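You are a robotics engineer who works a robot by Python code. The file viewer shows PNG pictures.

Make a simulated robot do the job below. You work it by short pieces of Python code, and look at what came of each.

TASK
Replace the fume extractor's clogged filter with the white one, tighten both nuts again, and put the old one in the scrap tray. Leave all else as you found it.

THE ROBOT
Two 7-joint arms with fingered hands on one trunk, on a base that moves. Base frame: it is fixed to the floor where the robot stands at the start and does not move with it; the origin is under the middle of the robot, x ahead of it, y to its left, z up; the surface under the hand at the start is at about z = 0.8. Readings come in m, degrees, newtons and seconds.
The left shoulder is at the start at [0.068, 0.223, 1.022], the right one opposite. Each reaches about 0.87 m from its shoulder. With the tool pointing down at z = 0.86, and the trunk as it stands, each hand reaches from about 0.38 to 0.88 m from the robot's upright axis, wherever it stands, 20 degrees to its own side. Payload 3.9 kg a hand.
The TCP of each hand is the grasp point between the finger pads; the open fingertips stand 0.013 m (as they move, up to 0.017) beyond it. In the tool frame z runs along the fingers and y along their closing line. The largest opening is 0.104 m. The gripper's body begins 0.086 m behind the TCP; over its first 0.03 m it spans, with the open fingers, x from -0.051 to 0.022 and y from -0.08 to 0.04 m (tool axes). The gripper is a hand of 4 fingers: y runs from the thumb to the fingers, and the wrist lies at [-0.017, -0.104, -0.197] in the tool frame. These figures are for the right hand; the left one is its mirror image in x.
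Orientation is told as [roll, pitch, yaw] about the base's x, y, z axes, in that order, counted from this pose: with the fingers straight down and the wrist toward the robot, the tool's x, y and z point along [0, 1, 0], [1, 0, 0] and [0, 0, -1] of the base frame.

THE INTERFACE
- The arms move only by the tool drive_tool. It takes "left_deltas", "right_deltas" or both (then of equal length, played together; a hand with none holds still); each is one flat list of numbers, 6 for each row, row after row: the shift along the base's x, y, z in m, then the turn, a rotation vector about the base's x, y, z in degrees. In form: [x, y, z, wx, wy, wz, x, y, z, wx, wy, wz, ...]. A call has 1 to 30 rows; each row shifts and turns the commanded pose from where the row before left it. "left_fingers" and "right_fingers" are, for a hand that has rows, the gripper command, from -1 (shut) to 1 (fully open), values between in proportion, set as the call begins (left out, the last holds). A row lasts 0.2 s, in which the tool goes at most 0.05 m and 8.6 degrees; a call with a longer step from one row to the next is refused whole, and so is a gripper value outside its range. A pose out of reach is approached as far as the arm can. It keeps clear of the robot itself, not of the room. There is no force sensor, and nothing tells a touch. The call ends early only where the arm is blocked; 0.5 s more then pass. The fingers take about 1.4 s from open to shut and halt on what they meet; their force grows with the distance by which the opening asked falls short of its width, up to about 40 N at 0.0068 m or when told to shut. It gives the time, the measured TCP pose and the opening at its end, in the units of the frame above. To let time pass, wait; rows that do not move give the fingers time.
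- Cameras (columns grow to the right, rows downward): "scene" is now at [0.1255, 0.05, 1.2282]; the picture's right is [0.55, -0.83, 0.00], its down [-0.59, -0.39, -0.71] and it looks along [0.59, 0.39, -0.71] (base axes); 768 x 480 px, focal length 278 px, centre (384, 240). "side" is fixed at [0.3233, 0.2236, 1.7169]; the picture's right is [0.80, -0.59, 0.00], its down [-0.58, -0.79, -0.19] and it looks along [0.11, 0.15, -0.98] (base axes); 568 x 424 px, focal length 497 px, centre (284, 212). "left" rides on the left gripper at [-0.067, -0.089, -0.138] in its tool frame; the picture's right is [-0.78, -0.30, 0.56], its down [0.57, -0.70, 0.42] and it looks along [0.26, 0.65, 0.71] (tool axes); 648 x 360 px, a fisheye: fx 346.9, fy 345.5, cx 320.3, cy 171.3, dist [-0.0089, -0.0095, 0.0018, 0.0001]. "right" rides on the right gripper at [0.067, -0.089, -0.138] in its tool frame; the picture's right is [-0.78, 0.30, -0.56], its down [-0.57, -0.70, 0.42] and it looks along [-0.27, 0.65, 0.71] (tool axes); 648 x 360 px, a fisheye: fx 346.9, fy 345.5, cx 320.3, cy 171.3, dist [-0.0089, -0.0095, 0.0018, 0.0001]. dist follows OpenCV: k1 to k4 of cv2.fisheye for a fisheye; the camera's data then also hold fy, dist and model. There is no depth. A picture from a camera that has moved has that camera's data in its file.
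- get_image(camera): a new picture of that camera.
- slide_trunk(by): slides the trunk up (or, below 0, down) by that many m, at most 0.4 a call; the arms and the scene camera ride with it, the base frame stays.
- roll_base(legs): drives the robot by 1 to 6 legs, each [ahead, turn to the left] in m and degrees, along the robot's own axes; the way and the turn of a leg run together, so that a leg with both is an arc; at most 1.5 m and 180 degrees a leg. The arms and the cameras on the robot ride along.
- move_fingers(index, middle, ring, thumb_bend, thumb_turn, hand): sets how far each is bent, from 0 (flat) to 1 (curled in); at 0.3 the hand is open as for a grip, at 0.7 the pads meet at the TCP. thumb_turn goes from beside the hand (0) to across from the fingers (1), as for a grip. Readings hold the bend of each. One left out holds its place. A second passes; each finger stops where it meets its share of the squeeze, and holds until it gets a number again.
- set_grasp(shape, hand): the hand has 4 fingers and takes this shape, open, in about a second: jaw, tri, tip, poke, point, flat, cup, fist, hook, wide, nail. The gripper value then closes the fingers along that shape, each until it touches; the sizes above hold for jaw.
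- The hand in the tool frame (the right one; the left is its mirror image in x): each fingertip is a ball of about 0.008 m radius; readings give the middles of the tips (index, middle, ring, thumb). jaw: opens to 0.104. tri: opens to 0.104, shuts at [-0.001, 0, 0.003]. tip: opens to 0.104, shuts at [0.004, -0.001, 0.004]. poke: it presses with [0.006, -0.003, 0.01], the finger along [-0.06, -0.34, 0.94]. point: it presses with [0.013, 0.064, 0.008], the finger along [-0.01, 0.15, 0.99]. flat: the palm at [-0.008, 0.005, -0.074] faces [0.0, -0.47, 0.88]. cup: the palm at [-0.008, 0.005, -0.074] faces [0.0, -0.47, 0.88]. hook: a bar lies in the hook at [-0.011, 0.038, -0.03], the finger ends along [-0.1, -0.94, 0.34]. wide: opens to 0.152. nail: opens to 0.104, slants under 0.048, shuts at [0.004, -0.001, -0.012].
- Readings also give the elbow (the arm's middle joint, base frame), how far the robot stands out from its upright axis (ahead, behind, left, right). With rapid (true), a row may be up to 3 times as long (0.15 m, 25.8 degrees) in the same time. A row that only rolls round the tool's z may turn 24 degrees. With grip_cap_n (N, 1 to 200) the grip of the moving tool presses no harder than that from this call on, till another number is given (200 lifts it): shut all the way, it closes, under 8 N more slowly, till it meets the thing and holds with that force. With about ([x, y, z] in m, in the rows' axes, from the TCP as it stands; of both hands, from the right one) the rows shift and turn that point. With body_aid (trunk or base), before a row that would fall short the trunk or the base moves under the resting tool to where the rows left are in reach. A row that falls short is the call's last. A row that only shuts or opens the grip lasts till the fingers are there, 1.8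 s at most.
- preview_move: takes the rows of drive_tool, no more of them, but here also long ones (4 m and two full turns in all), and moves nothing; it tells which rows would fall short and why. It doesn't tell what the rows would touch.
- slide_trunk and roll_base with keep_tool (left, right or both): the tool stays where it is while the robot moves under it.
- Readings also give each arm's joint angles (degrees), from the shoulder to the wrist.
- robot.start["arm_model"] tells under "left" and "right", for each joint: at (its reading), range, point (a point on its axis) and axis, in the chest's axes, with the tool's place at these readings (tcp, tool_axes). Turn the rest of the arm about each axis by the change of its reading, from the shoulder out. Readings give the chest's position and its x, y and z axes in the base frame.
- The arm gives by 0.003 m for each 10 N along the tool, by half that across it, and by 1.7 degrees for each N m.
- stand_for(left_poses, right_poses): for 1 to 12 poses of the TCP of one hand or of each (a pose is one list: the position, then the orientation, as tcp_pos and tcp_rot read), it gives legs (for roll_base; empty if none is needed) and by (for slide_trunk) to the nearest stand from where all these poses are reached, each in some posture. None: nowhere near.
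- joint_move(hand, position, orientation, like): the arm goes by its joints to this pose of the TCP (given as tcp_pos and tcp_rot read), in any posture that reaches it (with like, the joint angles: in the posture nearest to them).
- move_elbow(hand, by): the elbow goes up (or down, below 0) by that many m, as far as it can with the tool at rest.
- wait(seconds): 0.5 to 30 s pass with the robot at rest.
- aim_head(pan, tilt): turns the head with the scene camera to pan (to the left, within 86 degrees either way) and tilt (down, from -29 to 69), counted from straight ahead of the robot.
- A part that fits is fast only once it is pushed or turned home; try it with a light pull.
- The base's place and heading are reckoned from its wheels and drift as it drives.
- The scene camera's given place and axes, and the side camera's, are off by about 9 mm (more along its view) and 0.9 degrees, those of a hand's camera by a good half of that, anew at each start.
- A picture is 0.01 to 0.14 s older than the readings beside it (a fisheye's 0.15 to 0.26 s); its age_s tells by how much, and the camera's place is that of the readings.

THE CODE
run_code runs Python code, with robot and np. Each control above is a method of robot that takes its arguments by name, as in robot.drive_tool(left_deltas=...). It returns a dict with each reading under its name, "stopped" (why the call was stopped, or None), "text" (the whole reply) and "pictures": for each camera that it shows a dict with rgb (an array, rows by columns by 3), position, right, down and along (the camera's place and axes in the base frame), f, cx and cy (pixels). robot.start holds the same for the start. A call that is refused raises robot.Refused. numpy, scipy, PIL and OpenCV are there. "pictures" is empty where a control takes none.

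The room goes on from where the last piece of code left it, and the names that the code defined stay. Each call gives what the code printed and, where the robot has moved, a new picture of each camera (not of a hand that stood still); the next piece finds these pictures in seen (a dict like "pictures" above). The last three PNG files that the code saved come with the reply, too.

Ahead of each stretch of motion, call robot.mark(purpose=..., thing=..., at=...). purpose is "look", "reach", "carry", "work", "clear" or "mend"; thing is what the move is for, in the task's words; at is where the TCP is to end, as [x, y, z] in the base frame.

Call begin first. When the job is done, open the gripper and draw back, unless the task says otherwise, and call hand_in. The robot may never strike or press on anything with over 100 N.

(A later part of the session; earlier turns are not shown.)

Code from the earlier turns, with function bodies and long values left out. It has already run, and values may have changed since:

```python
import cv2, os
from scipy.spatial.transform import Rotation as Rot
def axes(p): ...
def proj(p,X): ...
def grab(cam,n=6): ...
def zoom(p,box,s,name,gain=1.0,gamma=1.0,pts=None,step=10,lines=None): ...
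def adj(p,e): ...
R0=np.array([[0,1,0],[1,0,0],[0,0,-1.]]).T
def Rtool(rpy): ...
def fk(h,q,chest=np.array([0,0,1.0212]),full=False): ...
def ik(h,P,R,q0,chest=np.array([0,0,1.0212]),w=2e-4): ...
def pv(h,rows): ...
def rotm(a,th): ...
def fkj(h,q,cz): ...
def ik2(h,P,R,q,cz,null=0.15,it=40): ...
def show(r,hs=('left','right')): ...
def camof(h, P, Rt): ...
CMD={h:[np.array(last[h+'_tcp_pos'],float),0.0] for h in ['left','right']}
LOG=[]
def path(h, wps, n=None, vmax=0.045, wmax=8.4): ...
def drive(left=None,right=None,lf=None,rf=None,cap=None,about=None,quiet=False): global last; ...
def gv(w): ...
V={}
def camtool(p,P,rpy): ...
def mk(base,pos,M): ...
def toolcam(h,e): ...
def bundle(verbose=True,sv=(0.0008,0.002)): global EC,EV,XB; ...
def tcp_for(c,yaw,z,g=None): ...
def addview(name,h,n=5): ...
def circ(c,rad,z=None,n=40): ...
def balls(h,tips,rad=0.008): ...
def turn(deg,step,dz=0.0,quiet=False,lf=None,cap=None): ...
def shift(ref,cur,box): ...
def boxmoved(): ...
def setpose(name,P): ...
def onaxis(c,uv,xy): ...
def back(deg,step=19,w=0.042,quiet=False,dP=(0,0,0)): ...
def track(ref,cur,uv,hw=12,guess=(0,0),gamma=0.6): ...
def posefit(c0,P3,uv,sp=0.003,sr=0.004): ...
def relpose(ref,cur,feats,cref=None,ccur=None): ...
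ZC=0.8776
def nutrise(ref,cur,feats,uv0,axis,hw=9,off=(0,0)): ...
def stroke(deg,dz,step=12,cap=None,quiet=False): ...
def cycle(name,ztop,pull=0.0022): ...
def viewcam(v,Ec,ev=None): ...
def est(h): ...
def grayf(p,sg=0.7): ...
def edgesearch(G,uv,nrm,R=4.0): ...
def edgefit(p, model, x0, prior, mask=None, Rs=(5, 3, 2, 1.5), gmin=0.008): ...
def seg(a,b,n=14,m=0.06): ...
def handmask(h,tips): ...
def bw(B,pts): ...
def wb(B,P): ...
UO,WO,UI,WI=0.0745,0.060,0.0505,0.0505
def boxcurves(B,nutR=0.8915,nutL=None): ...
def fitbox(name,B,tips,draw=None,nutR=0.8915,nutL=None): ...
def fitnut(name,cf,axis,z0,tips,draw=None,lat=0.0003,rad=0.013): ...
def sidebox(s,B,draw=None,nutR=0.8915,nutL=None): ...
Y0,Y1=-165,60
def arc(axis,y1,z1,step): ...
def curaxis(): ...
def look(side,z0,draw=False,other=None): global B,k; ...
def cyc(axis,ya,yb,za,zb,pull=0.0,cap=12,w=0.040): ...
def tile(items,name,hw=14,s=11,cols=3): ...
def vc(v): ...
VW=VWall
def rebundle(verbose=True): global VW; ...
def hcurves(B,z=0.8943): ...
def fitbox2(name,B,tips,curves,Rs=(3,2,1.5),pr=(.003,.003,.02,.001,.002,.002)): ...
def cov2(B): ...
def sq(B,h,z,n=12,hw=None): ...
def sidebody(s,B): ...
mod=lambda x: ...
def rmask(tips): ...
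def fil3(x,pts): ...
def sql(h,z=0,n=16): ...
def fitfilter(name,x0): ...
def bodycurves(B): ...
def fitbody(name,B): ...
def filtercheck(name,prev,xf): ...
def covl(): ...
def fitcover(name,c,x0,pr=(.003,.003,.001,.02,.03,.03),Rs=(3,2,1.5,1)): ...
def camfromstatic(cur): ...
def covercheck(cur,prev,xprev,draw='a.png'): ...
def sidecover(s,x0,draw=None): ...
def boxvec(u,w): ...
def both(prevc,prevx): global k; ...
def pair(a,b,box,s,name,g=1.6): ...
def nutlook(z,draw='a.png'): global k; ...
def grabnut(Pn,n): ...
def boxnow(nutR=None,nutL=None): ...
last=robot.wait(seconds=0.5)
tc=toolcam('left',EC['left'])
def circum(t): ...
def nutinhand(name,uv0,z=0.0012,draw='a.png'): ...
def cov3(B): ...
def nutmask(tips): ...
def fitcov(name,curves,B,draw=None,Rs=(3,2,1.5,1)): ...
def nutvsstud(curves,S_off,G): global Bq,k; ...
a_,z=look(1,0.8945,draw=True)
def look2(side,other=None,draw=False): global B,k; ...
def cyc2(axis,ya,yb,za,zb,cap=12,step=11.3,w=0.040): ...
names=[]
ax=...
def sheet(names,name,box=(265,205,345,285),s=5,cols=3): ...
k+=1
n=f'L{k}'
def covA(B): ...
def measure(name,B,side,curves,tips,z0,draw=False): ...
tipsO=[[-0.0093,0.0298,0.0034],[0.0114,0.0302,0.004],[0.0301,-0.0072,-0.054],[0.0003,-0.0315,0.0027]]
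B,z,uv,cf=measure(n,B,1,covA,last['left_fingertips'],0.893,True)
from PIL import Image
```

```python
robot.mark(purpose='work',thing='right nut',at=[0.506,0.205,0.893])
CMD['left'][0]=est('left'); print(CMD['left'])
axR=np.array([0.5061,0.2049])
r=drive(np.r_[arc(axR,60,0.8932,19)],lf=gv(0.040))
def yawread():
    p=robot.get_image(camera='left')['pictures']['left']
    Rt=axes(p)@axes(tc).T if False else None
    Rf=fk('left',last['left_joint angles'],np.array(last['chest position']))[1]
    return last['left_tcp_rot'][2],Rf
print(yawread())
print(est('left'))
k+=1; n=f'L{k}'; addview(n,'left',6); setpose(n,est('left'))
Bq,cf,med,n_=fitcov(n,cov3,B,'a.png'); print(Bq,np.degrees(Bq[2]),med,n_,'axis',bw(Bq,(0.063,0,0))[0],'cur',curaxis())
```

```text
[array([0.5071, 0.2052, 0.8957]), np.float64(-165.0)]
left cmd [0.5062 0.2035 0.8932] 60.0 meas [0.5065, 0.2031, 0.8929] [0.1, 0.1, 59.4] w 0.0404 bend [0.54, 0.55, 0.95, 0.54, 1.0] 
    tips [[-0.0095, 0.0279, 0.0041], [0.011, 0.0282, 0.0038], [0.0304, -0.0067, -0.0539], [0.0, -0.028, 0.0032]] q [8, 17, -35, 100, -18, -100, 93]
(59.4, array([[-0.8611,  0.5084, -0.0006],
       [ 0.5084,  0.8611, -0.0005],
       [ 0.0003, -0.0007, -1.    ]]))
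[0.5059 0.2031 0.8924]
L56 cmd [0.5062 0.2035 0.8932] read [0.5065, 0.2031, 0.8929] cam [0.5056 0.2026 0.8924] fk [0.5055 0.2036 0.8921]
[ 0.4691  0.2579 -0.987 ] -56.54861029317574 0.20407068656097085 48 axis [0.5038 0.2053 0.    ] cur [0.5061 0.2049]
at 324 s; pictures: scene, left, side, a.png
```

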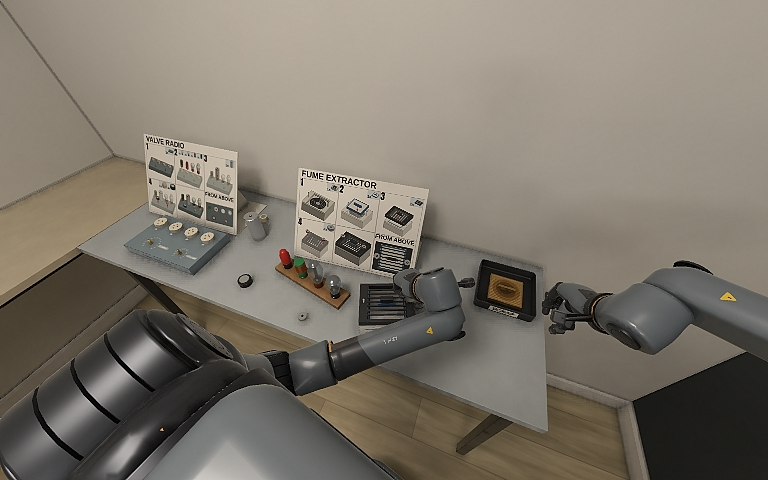

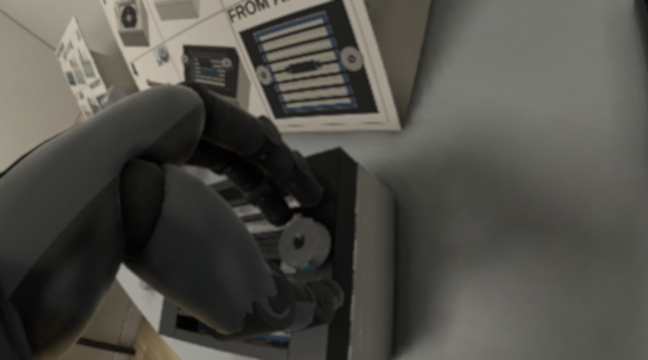

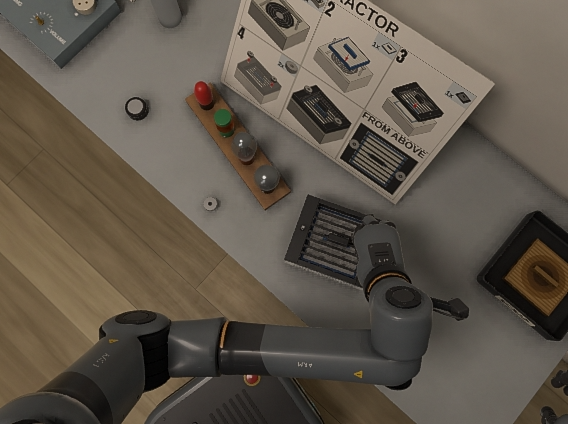

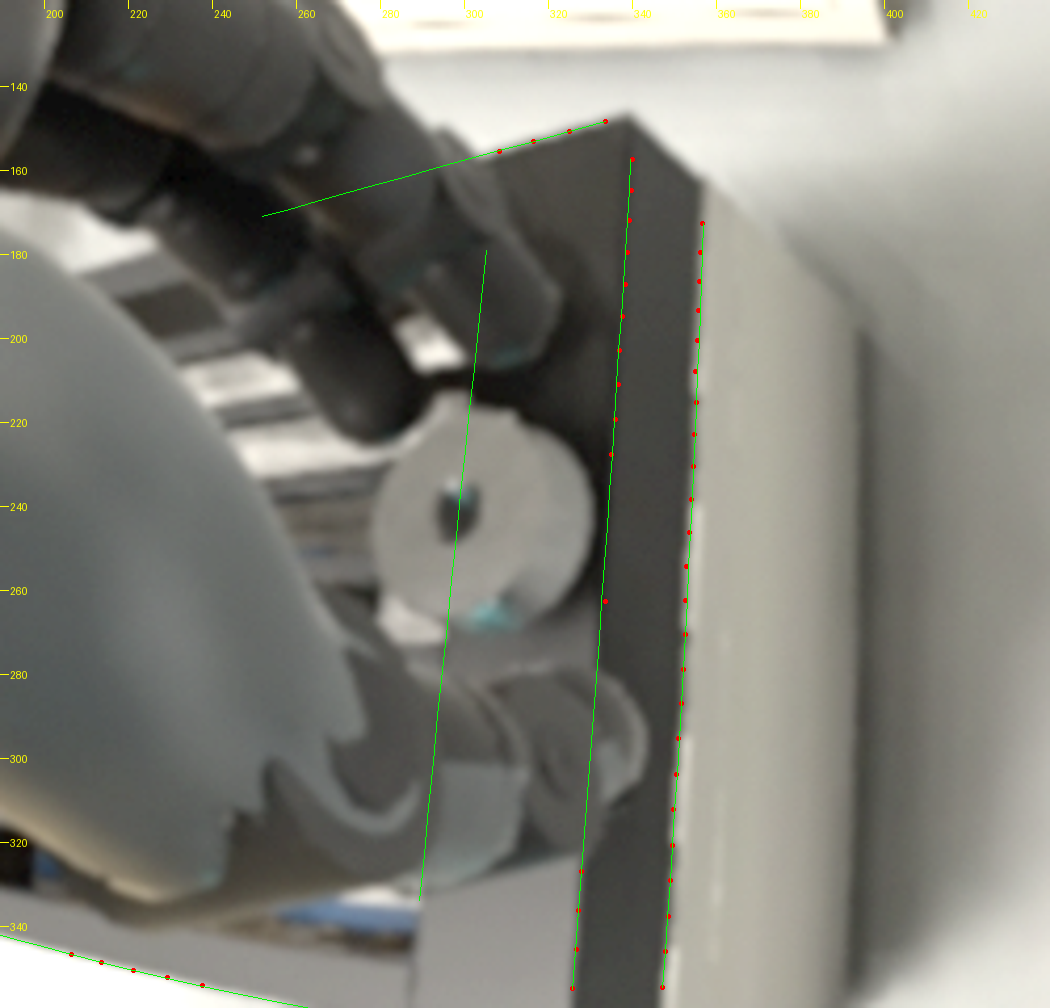

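```python
def yaw3():
    p=robot.get_image(camera='left')['pictures']['left']
    Rc=axes(p)@AXL.T
    Rf=fk('left',last['left_joint angles'],np.array(last['chest position']))[1]
    f=lambda R:Rot.from_matrix(R@R0.T).as_euler('xyz',degrees=True)[2]
    return np.array([last['left_tcp_rot'][2],f(Rc),f(Rf)])
AXL=axes({'right':[-0.78,-0.30,0.56],'down':[0.57,-0.70,0.42],'along':[0.26,0.65,0.71]})
print(yaw3())
B=np.array([0.4700,0.2575,np.radians(-56.3)])
SEG=[]
def segstep(axis,y1,z,cap,first=False,other=None,side=1,step=11.3):
    global k,B
    rows=arc(axis,y1,z,step)
    if first: rows=np.r_[np.zeros((1,6)),rows]
    r=drive(rows,lf=-1,cap=cap,quiet=True)
    k+=1; n=f'L{k}'; p=grab('left',5); V[n]=p; Pe=est('left'); VW[n]=('left',p,(Pe,last['left_tcp_rot']))
    V['S'+n]=grab('side',3); V['C'+n]=grab('scene',3)
    Bq,cf,med,m_=fitbox(n,B,last['left_fingertips'],nutR=None if side>0 else other,nutL=other if side>0 else None)
    y=yaw3()-CMD['left'][1]; y=(y+180)%360-180
    t=np.array(last['left_fingertips'])*1000
    print(n,'cmd %.1f lag'%CMD['left'][1],y.round(1),'box %.1f'%np.degrees(Bq[2]),Bq[:2],'%.2f/%d'%(med,m_),'dP',((Pe-CMD['left'][0])*1000).round(1),'w',last['left_gripper_width'],'tips',t[0],t[1],t[3])
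    SEG.append(n); return y.mean(),np.degrees(Bq[2]),r
a0=np.array([0.5046,0.2052])
axat=lambda y: a0+(axR-a0)*(60-y)/225
drive(np.r_[[[*(a0-curaxis()),0.0004,0,0,0]],np.zeros((1,6))],lf=-1,cap=15)
for y in (42,20):
    lag,ang,r=segstep(axat(y),y,0.8934,15)
    if r['stopped'] or abs(ang+56.3)>3 or lag>1.0: break
sheet(SEG,'b.png')
```

```text
[59.4    59.5988 59.4432]
left cmd [0.5047 0.2038 0.8936] 60.0 meas [0.5055, 0.2038, 0.8931] [0.1, 0.0, 59.4] w 0.0194 bend [0.61, 0.62, 0.95, 0.62, 1.0] 
    tips [[-0.0079, 0.0175, 0.0042], [0.0117, 0.0181, 0.0036], [0.0304, -0.0067, -0.0539], [-0.0005, -0.02, 0.0031]] q [8, 17, -35, 100, -18, -100, 93]
L57 cmd 42.0 lag [-0.3 -0.3 -0.4] box -56.8 [0.4713 0.2572] 0.13/18 dP [ 1.1  0.8 -0.6] w 0.017 tips [-8.6 16.6  4.3] [11.4 14.8  4.1] [  0.6 -16.8   3.7]
L58 cmd 20.0 lag [-0.3 -0.3 -0.4] box -55.1 [0.4716 0.2543] 0.38/13 dP [ 0.5  1.4 -0.2] w 0.0167 tips [-8.6 16.6  4.3] [10.6 16.2  4. ] [  0.8 -16.7   3.1]
at 327 s; pictures: scene, left, side, b.png
```

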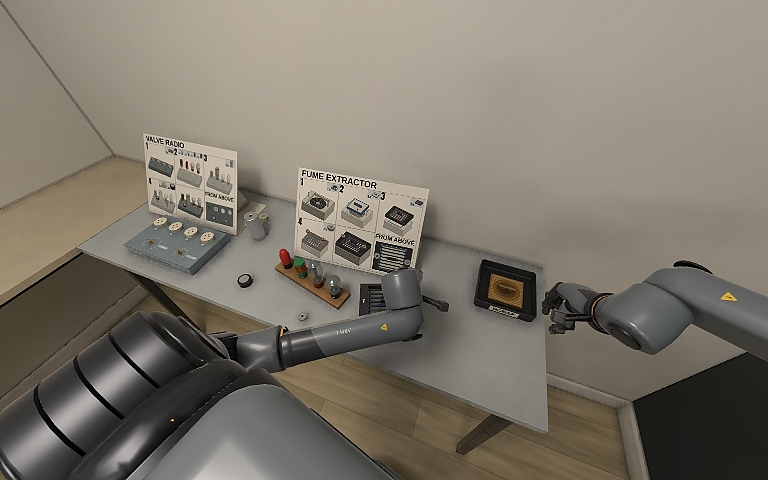

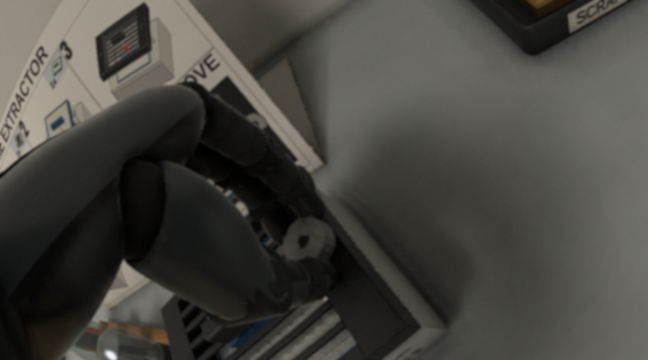

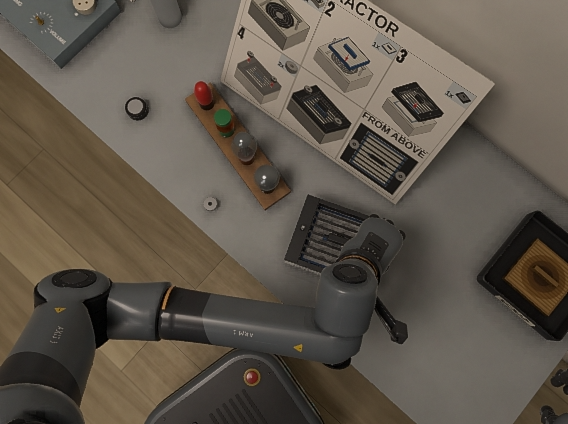

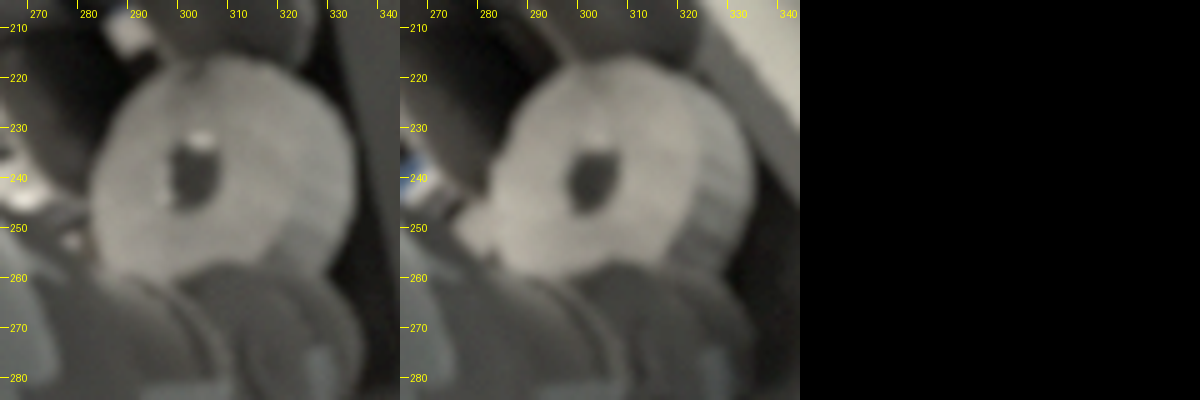

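```python
for y in (-5,-30,-55,-80):
    lag,ang,r=segstep(axat(y),y,0.8933,15,step=12.5 if False else 8.5)
    if r['stopped'] or ang<-61 or lag>0.3: break
sheet(SEG,'b.png')
```

```text
L59 cmd -5.0 lag [-0.5 -0.2 -0.4] box -56.4 [0.4697 0.2567] 0.06/15 dP [0.4 0.3 0.1] w 0.0162 tips [-8.6 16.6  4.3] [10.6 16.2  4. ] [  0.8 -16.7   3.1]
L60 cmd -30.0 lag [-0.5 -0.4 -0.5] box -58.2 [0.4661 0.2565] 0.06/19 dP [ 1.   0.1 -0.1] w 0.017 tips [-8.6 16.6  4.3] [10.8 15.2  3.6] [  0.8 -16.7   3.1]
L61 cmd -55.0 lag [-0.4 -0.4 -0.5] box -57.0 [0.4705 0.2568] 0.05/26 dP [1.4 0.  0.4] w 0.0172 tips [-8.2 16.3  3.7] [10.3 15.   3. ] [  0.8 -16.7   3.1]
L62 cmd -80.0 lag [-0.5 -0.4 -0.5] box -56.2 [0.4704 0.2584] 0.11/38 dP [ 0.6 -0.3 -0.4] w 0.0172 tips [-8.2 16.3  3.7] [10.3 15.   3. ] [  0.  -16.5   3.6]
at 331 s; pictures: scene, left, side, b.png
```

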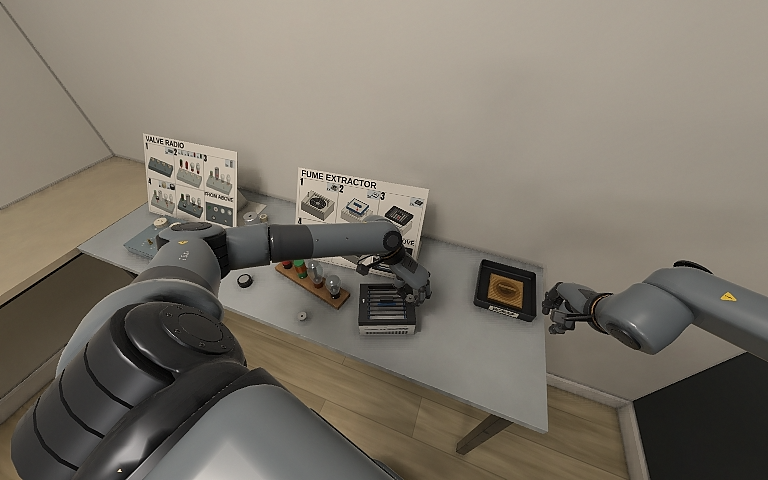

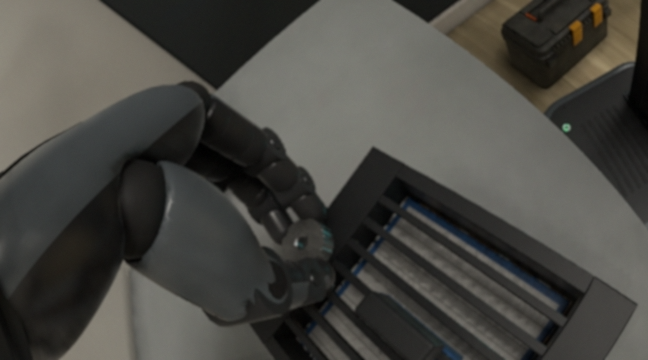

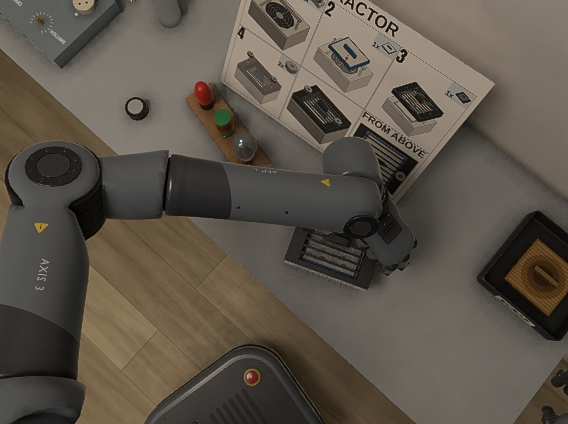

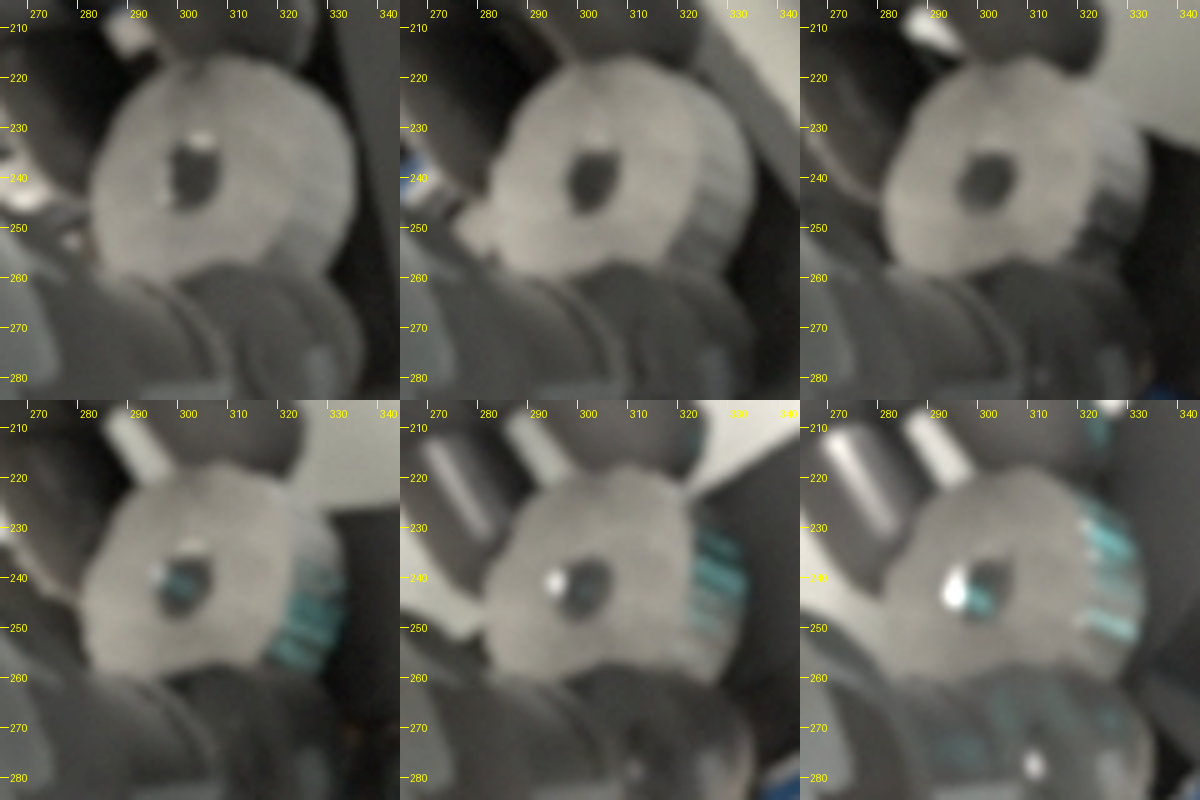

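```python
SEG=[]
for y in (-108,-136,-165):
    lag,ang,r=segstep(axat(y),y,0.8932,15,step=9.8)
    if r['stopped'] or ang<-60 or lag>0.0: break
sheet(SEG,'b.png')
```

```text
L63 cmd -108.0 lag [-0.4 -0.3 -0.4] box -56.3 [0.4707 0.2581] 0.10/41 dP [ 0.7 -0.8 -0.2] w 0.0162 tips [-8.  16.9  3.8] [10.3 15.   3. ] [ -1.3 -16.4   2.5]
L64 cmd -136.0 lag [-0.2 -0.2 -0.3] box -57.4 [0.4753 0.2584] 0.17/62 dP [ 1.1 -1.5 -0.5] w 0.0162 tips [-8.  16.9  3.8] [10.9 14.2  3.2] [ -2.2 -16.7   2.8]
L65 cmd -165.0 lag [-0.3 -0.2 -0.3] box -59.2 [0.4719 0.2576] 0.24/64 dP [ 0.7 -3.3 -0.4] w 0.0153 tips [-8.2 18.4  3.9] [11.1 13.2  3.2] [  0.9 -16.7   3.6]
at 334 s; pictures: scene, left, side, b.png
```

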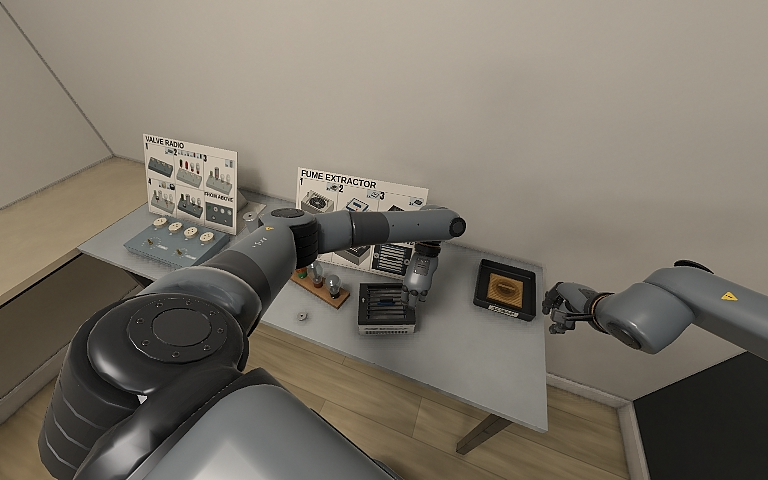

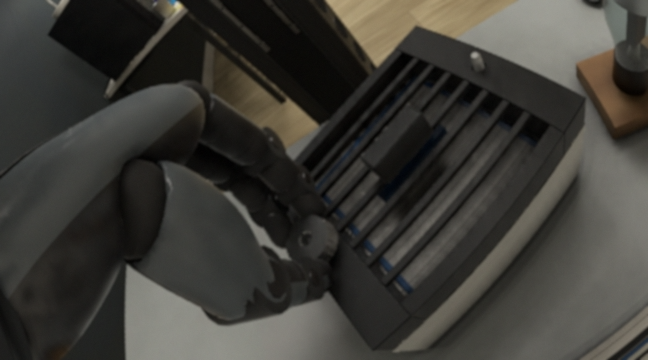

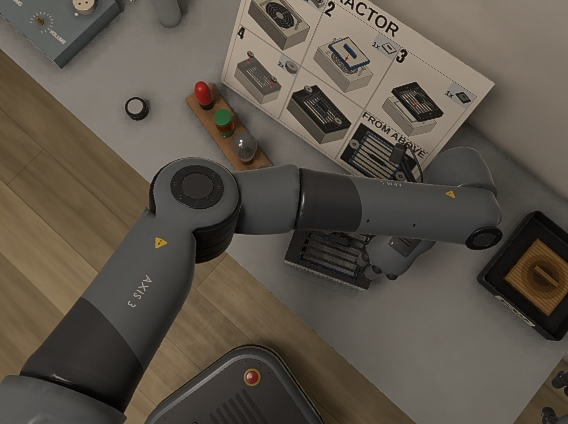

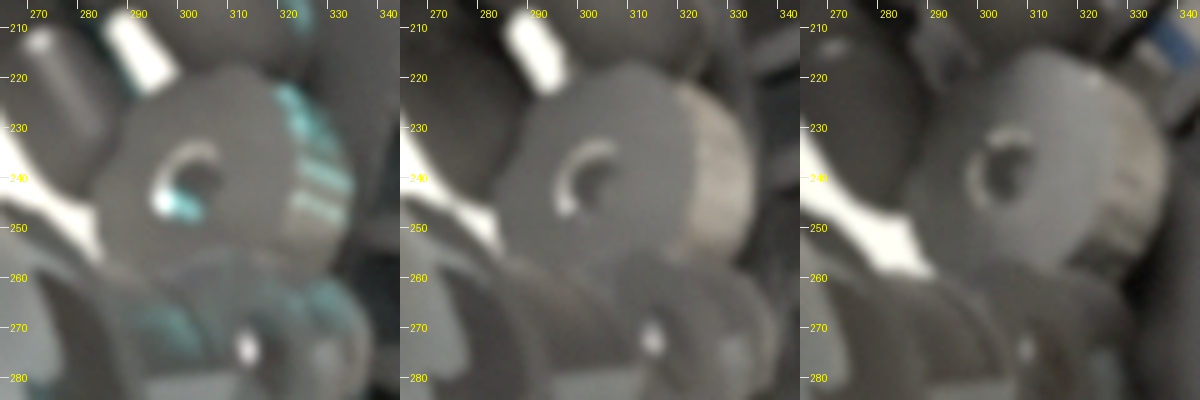

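```python
print({k_:v for k_,v in last.items() if k_ in('left_tcp_pos','left_tcp_rot','robot x, y, heading','chest position','chest axes','left_joint angles')})
for L in LOG[-12:]: print(L['time_s'],L['left_tcp_pos'],L['left_tcp_rot'],L['robot x, y, heading'],L['chest position'],L['left_gripper_width'])
ims=[]
for n in ['now_side','SL62','SL63','SL64','SL65']:
    a=(np.clip(V[n]['rgb']/255.*1.6,0,1)**0.8*255).astype(np.uint8)
    ims.append(np.array(Image.fromarray(a).crop((275,215,395,300)).resize((600,425),Image.BICUBIC)))
ims.append(np.clip(128+2*(ims[4].astype(int)-ims[0].astype(int)),0,255).astype(np.uint8))
Image.fromarray(np.vstack([np.hstack(ims[:3]),np.hstack(ims[3:])])).save('a.png')
```

```text
{'left_tcp_pos': [0.5074, 0.2028, 0.892], 'left_tcp_rot': [0.3, -0.2, -165.3], 'left_joint angles': [51.8, 41.7, -61.6, 73.8, 97.7, -100.3, -126.6], 'robot x, y, heading': [0.0009, -0.0026, 0.2], 'chest position': [0.0005, -0.0023, 1.3158], 'chest axes': [[1.0, -0.0006, -0.0007], [0.0006, 1.0, 0.0014], [0.0007, -0.0014, 1.0]]}
321.1 [0.5065, 0.2044, 0.896] [0.1, -0.2, -165.5] [0.0009, -0.0025, 0.2] [0.0009, -0.0, 1.3165] 0.0404
324.0 [0.5065, 0.2031, 0.8929] [0.1, 0.1, 59.4] [0.0009, -0.0026, 0.2] [-0.0006, -0.0001, 1.3172] 0.0404
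324.9 [0.5055, 0.2038, 0.8931] [0.1, 0.0, 59.4] [0.0009, -0.0026, 0.2] [0.0015, 0.0008, 1.3167] 0.0194
325.8 [0.505, 0.2041, 0.8926] [-0.1, -0.1, 41.7] [0.0009, -0.0026, 0.2] [0.0018, 0.0013, 1.3163] 0.017
326.7 [0.5046, 0.2059, 0.8939] [0.2, -0.2, 19.7] [0.0009, -0.0026, 0.2] [0.0005, -0.0, 1.3178] 0.0167
327.8 [0.5047, 0.2062, 0.8938] [0.2, -0.1, -5.5] [0.0009, -0.0026, 0.2] [0.0006, -0.0, 1.3178] 0.0162
328.8 [0.5055, 0.2054, 0.8925] [0.1, 0.2, -30.5] [0.0009, -0.0026, 0.2] [0.0007, -0.0, 1.3178] 0.017
329.7 [0.5057, 0.2057, 0.8923] [-0.2, -0.2, -55.4] [0.0009, -0.0026, 0.2] [0.0009, 0.0002, 1.3178] 0.0172
330.8 [0.506, 0.2059, 0.8925] [-0.1, 0.1, -80.5] [0.0009, -0.0026, 0.2] [0.001, -0.0003, 1.3178] 0.0172
331.9 [0.5066, 0.2056, 0.8936] [-0.2, -0.2, -108.4] [0.0009, -0.0026, 0.2] [0.0011, -0.0006, 1.3155] 0.0162
332.9 [0.5071, 0.2051, 0.8921] [0.1, -0.3, -136.2] [0.0009, -0.0026, 0.2] [0.0023, -0.0013, 1.3166] 0.0162
333.9 [0.5074, 0.2028, 0.892] [0.3, -0.2, -165.3] [0.0009, -0.0026, 0.2] [0.0005, -0.0023, 1.3158] 0.0153
at 334 s; pictures: a.png
```

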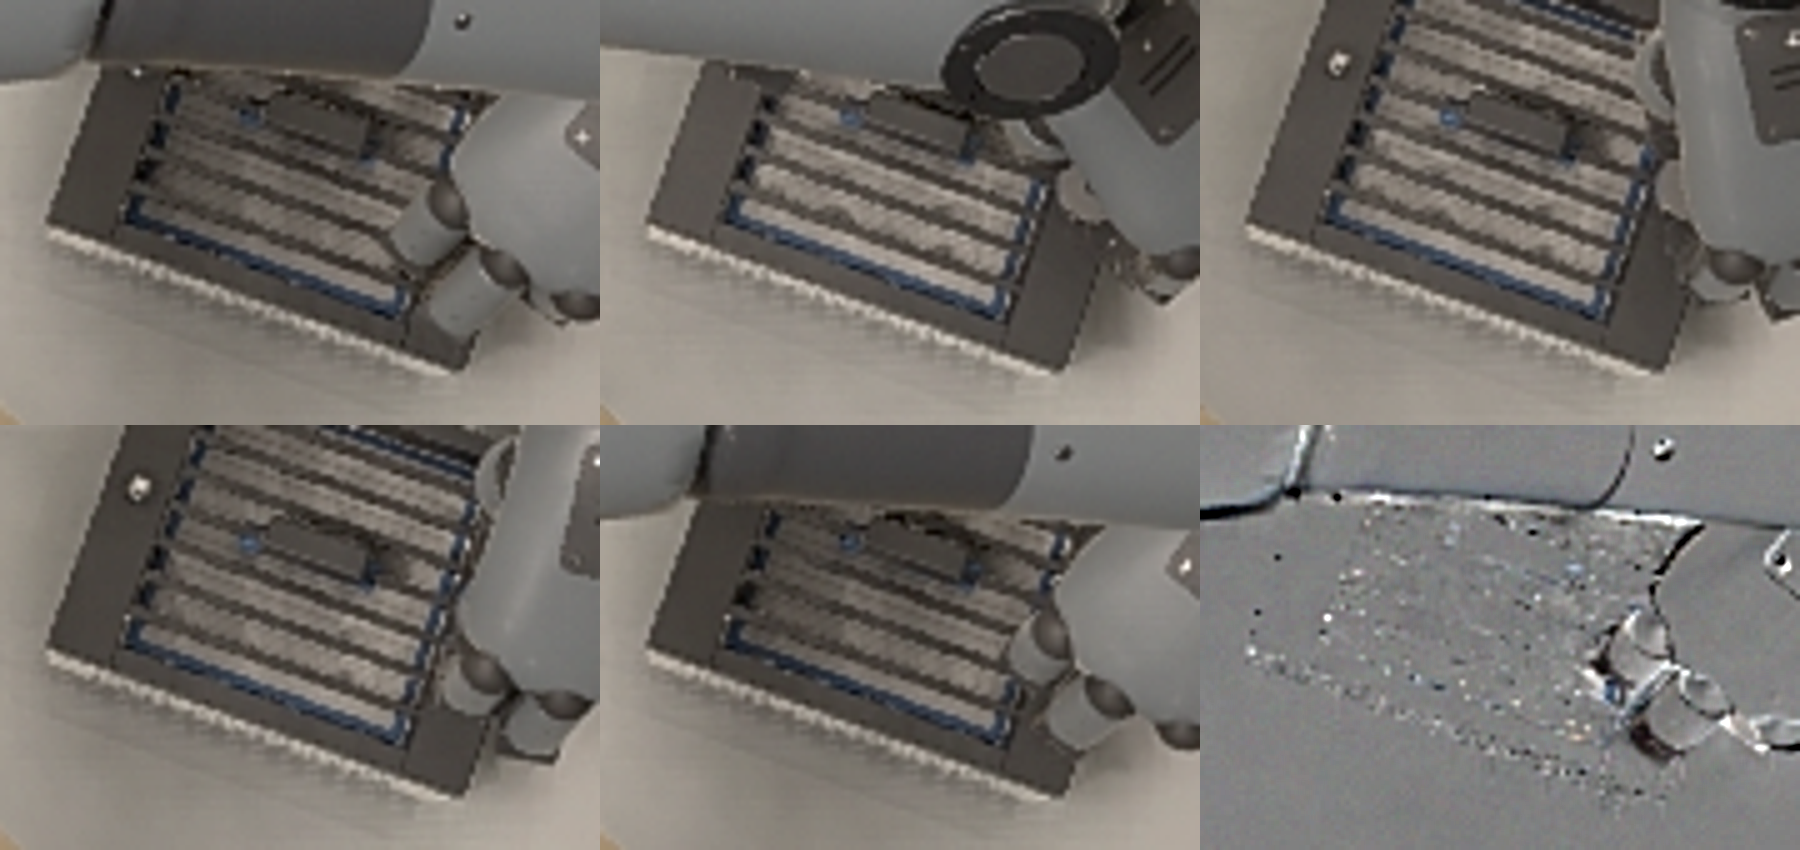

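```python
drive(np.zeros((3,6)),lf=gv(0.040))
k+=1; n=f'L{k}'; addview(n,'left',10); setpose(n,est('left'))
B=np.array([0.4708,0.2571,np.radians(-56.0)])
res=measure(n,B,1,covA,last['left_fingertips'],0.891,draw=True)
print(yaw3())
tp=[[-0.0095, 0.0279, 0.0041], [0.011, 0.0282, 0.0038], [0.0304, -0.0067, -0.0539], [0.0009, -0.0276, 0.002]]
res55=measure('L55',B,1,covA,tp,0.891)
sheet(['L22','L55',n],'c.png')
```

```text
left cmd [0.5071 0.206  0.8932] -165.0 meas [0.5074, 0.2061, 0.8935] [0.2, -0.1, -165.2] w 0.0401 bend [0.55, 0.54, 0.95, 0.55, 1.0] 
    tips [[-0.0097, 0.0274, 0.0042], [0.0105, 0.0277, 0.0041], [0.0288, -0.0072, -0.0546], [-0.0003, -0.0287, 0.0032]] q [52, 42, -62, 74, 98, -100, -126]
L66 cmd [0.5071 0.206  0.8932] read [0.5074, 0.2061, 0.8935] cam [0.5073 0.2057 0.8936] fk [0.5076 0.2055 0.894 ]
L66 box [0.4712 0.2566] -56.2 fit 0.08/84 camdz -0.0008 axis [0.5063 0.2043] nut px [302.  240.7] 0.24/61 z 0.8907 lat 0.4
[-165.2    -165.1241 -165.2534]
L55 box [0.4708 0.2571] -56.0 fit 0.10/86 camdz -0.0006 axis [0.5061 0.2049] nut px [306.1 241.4] 0.29/61 z 0.8911 lat 0.3
at 336 s; pictures: scene, left, side, b.png, a.png, c.png
```

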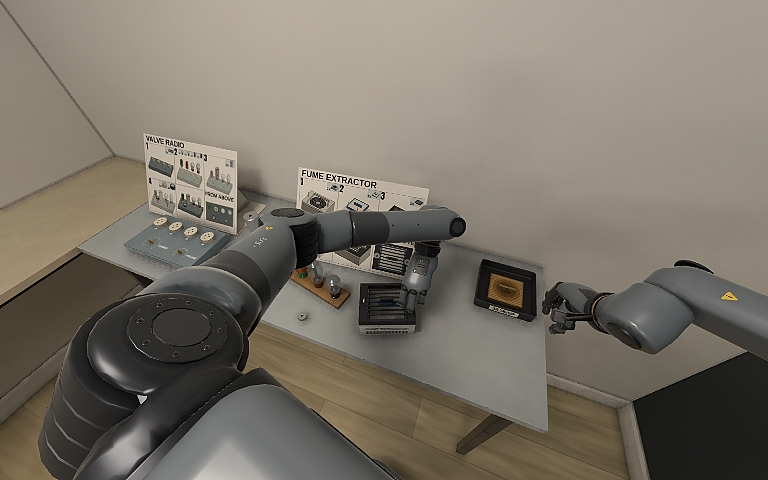

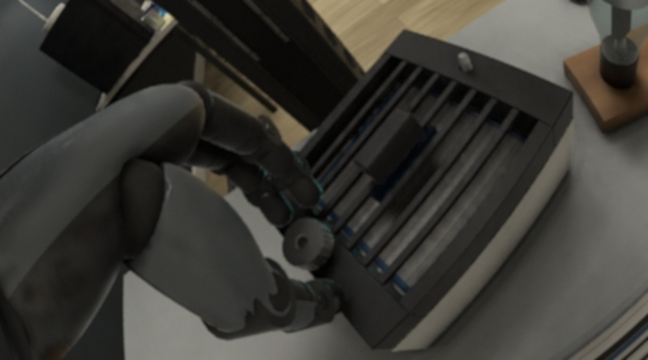

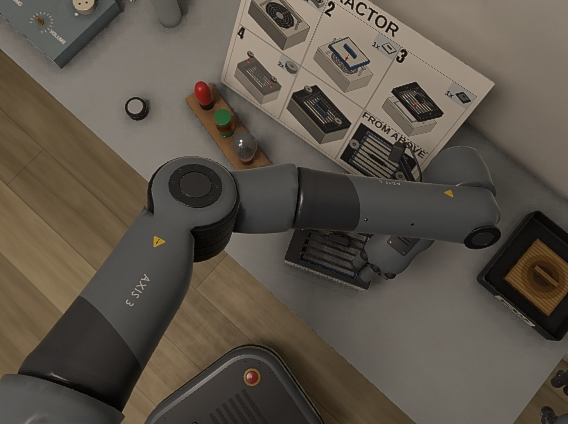

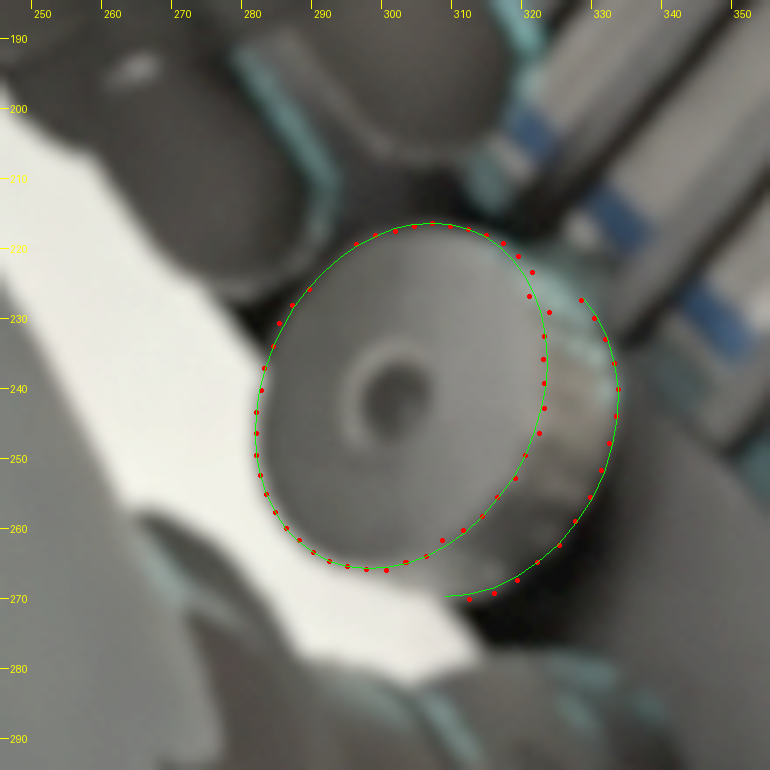

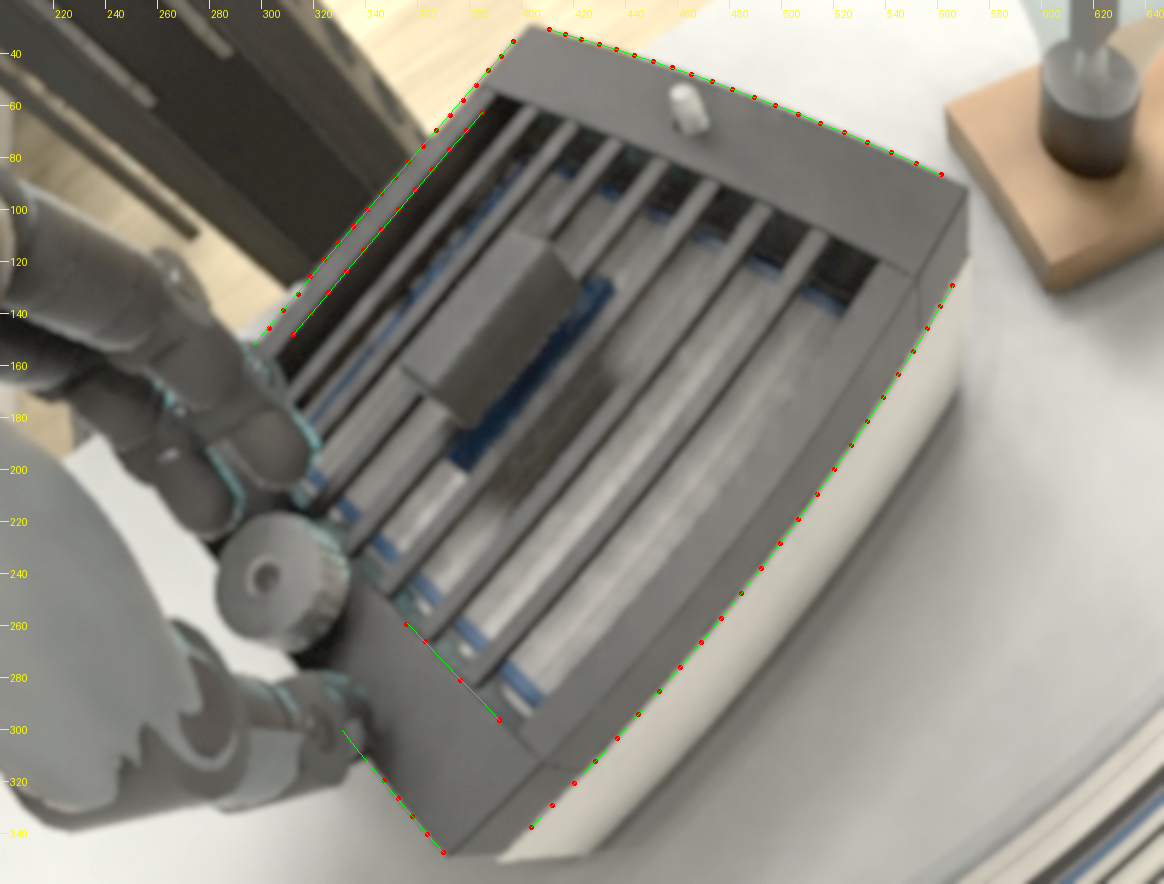

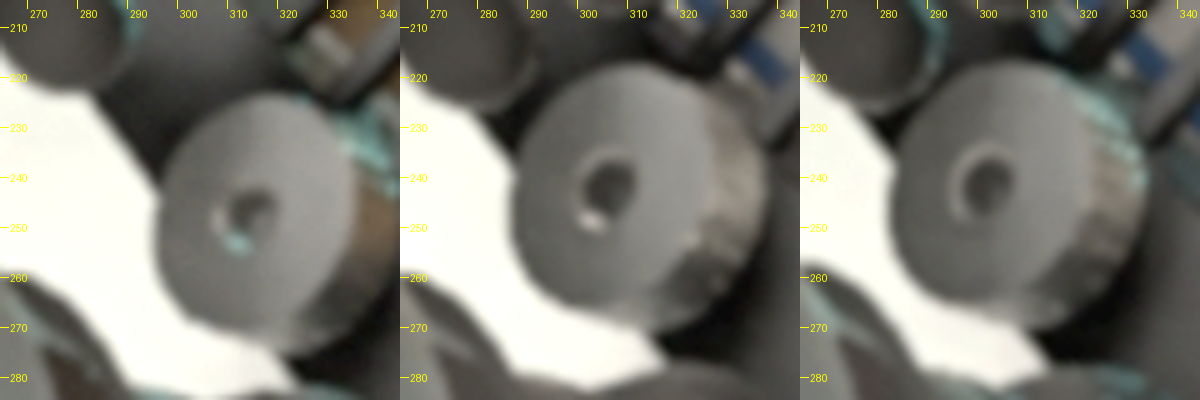

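```python
a0=np.array([0.5048,0.2050]); axR=np.array([0.5062,0.2045])
r=drive(arc(a0,60,0.8932,19),lf=gv(0.040),quiet=True)
print(yaw3(),est('left'),CMD['left'])
SEG=[]
ref=V['SL58']
def sidemove(p,ref=ref):
    g=lambda q:cv2.GaussianBlur(q['rgb'].astype(np.float32).mean(2),(0,0),0.7)
    out=[]
    for (u,v) in ((287,261),(307,197)):
        A=g(ref)[v-7:v+8,u-7:u+8]; I=g(p)[v-19:v+20,u-19:u+20]
        A=cv2.resize(A,None,fx=4,fy=4,interpolation=cv2.INTER_CUBIC); I=cv2.resize(I,None,fx=4,fy=4,interpolation=cv2.INTER_CUBIC)
        m=cv2.matchTemplate(I,A,cv2.TM_CCOEFF_NORMED); _,s,_,l=cv2.minMaxLoc(m); out.append(((l[0]-48)/4,(l[1]-48)/4,round(s,2)))
    return out
for n in ['SL57','SL59','SL60','SL61','SL62','SL63','SL64','SL65']: print(n,sidemove(V[n]))
first=True
for y in (40,15,-10,-35,-60,-85):
    lag,ang,r=segstep(axat(y),y,0.8932,22,first=first,step=8.5); first=False
    sm=sidemove(V['S'+SEG[-1]]); print('    side',sm)
    moved=any(s>0.9 and np.hypot(a,b)>1.0 for a,b,s in sm)
    if r['stopped'] or ang<-61 or lag>0.0 or moved: break
sheet(SEG,'b.png')
```

```text
[59.5    59.3881 59.3607] [0.5045 0.2042 0.8917] [array([0.5049, 0.2036, 0.8932]), np.float64(60.0)]
SL57 [(0.0, 0.0, 1.0), (0.0, 0.0, 1.0)]
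SL59 [(0.0, -0.25, 0.97), (0.0, 0.0, 1.0)]
SL60 [(-0.75, -1.5, 0.81), (0.0, -0.25, 0.97)]
SL61 [(12.0, 8.25, 0.85), (-5.75, 3.75, 0.76)]
SL62 [(-0.25, -0.25, 0.98), (12.0, 7.5, 0.63)]
SL63 [(-0.25, -0.25, 0.97), (-4.0, 12.0, 0.86)]
SL64 [(0.0, -0.25, 0.99), (-11.5, -4.0, 0.67)]
SL65 [(0.0, -0.25, 0.99), (5.5, 9.5, 0.81)]
L67 cmd 40.0 lag [-0.2 -0.1 -0.3] box -57.1 [0.4705 0.2576] 0.18/17 dP [-0.7  1.  -0.9] w 0.0168 tips [-7.9 18.4  4. ] [10.4 14.4  2.6] [ -3.2 -16.5   3.1]
    side [(0.0, 0.0, 0.99), (0.0, 0.0, 1.0)]
L68 cmd 15.0 lag [0.  0.2 0. ] box -56.0 [0.4711 0.2542] 0.36/11 dP [-1.4  2.7 -0.6] w 0.0163 tips [-8.1 19.2  3.7] [11.1 12.8  3.6] [  1.7 -15.1   2.2]
    side [(0.25, -0.25, 0.99), (0.5, -0.25, 1.0)]
at 342 s; pictures: scene, left, side, b.png
```

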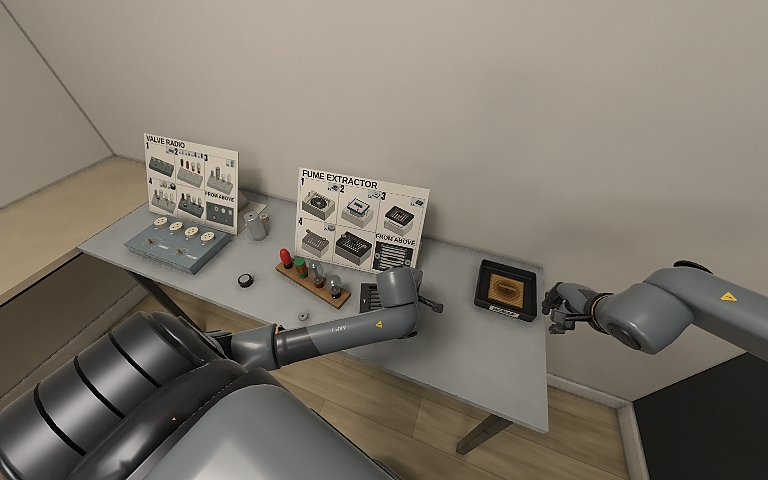

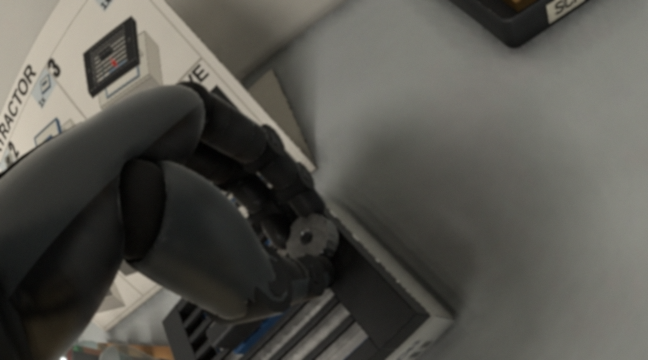

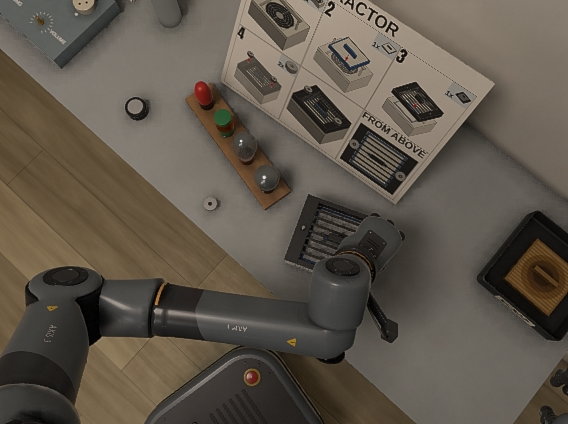

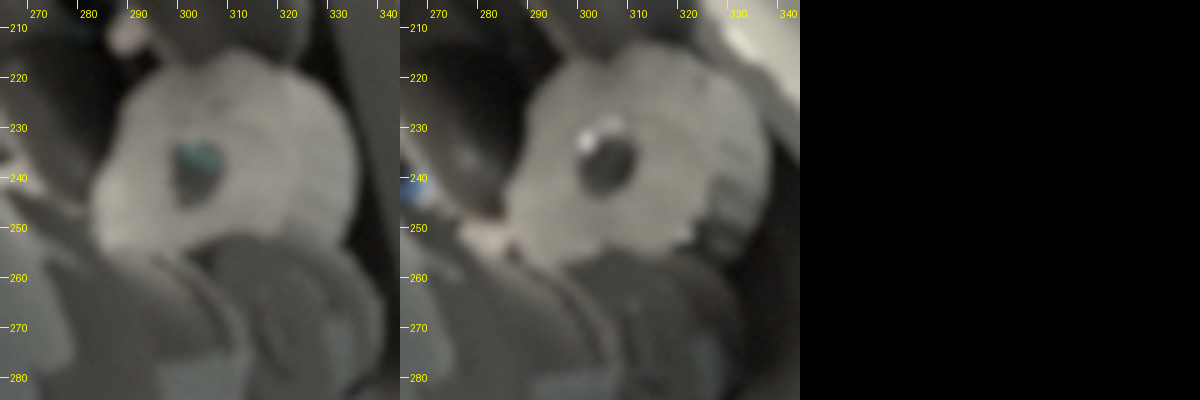

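```python
lag,ang,r=segstep(axat(3),3,0.8932,36,first=True,step=6)
print('    side',sidemove(V['S'+SEG[-1]]), last['chest position'])
sheet(SEG,'b.png')
```

```text
L69 cmd 3.0 lag [-0.5 -0.3 -0.4] box -59.6 [0.4742 0.2524] 0.60/10 dP [2.9 1.7 2.5] w 0.0063 tips [-7.1  7.4  1.2] [11.   8.   1.8] [ 1.4  2.9 -2.9]
    side [(1.75, -3.0, 0.94), (10.25, 0.75, 0.98)] [0.0005, 0.0011, 1.3176]
at 343 s; pictures: scene, left, side, b.png
```

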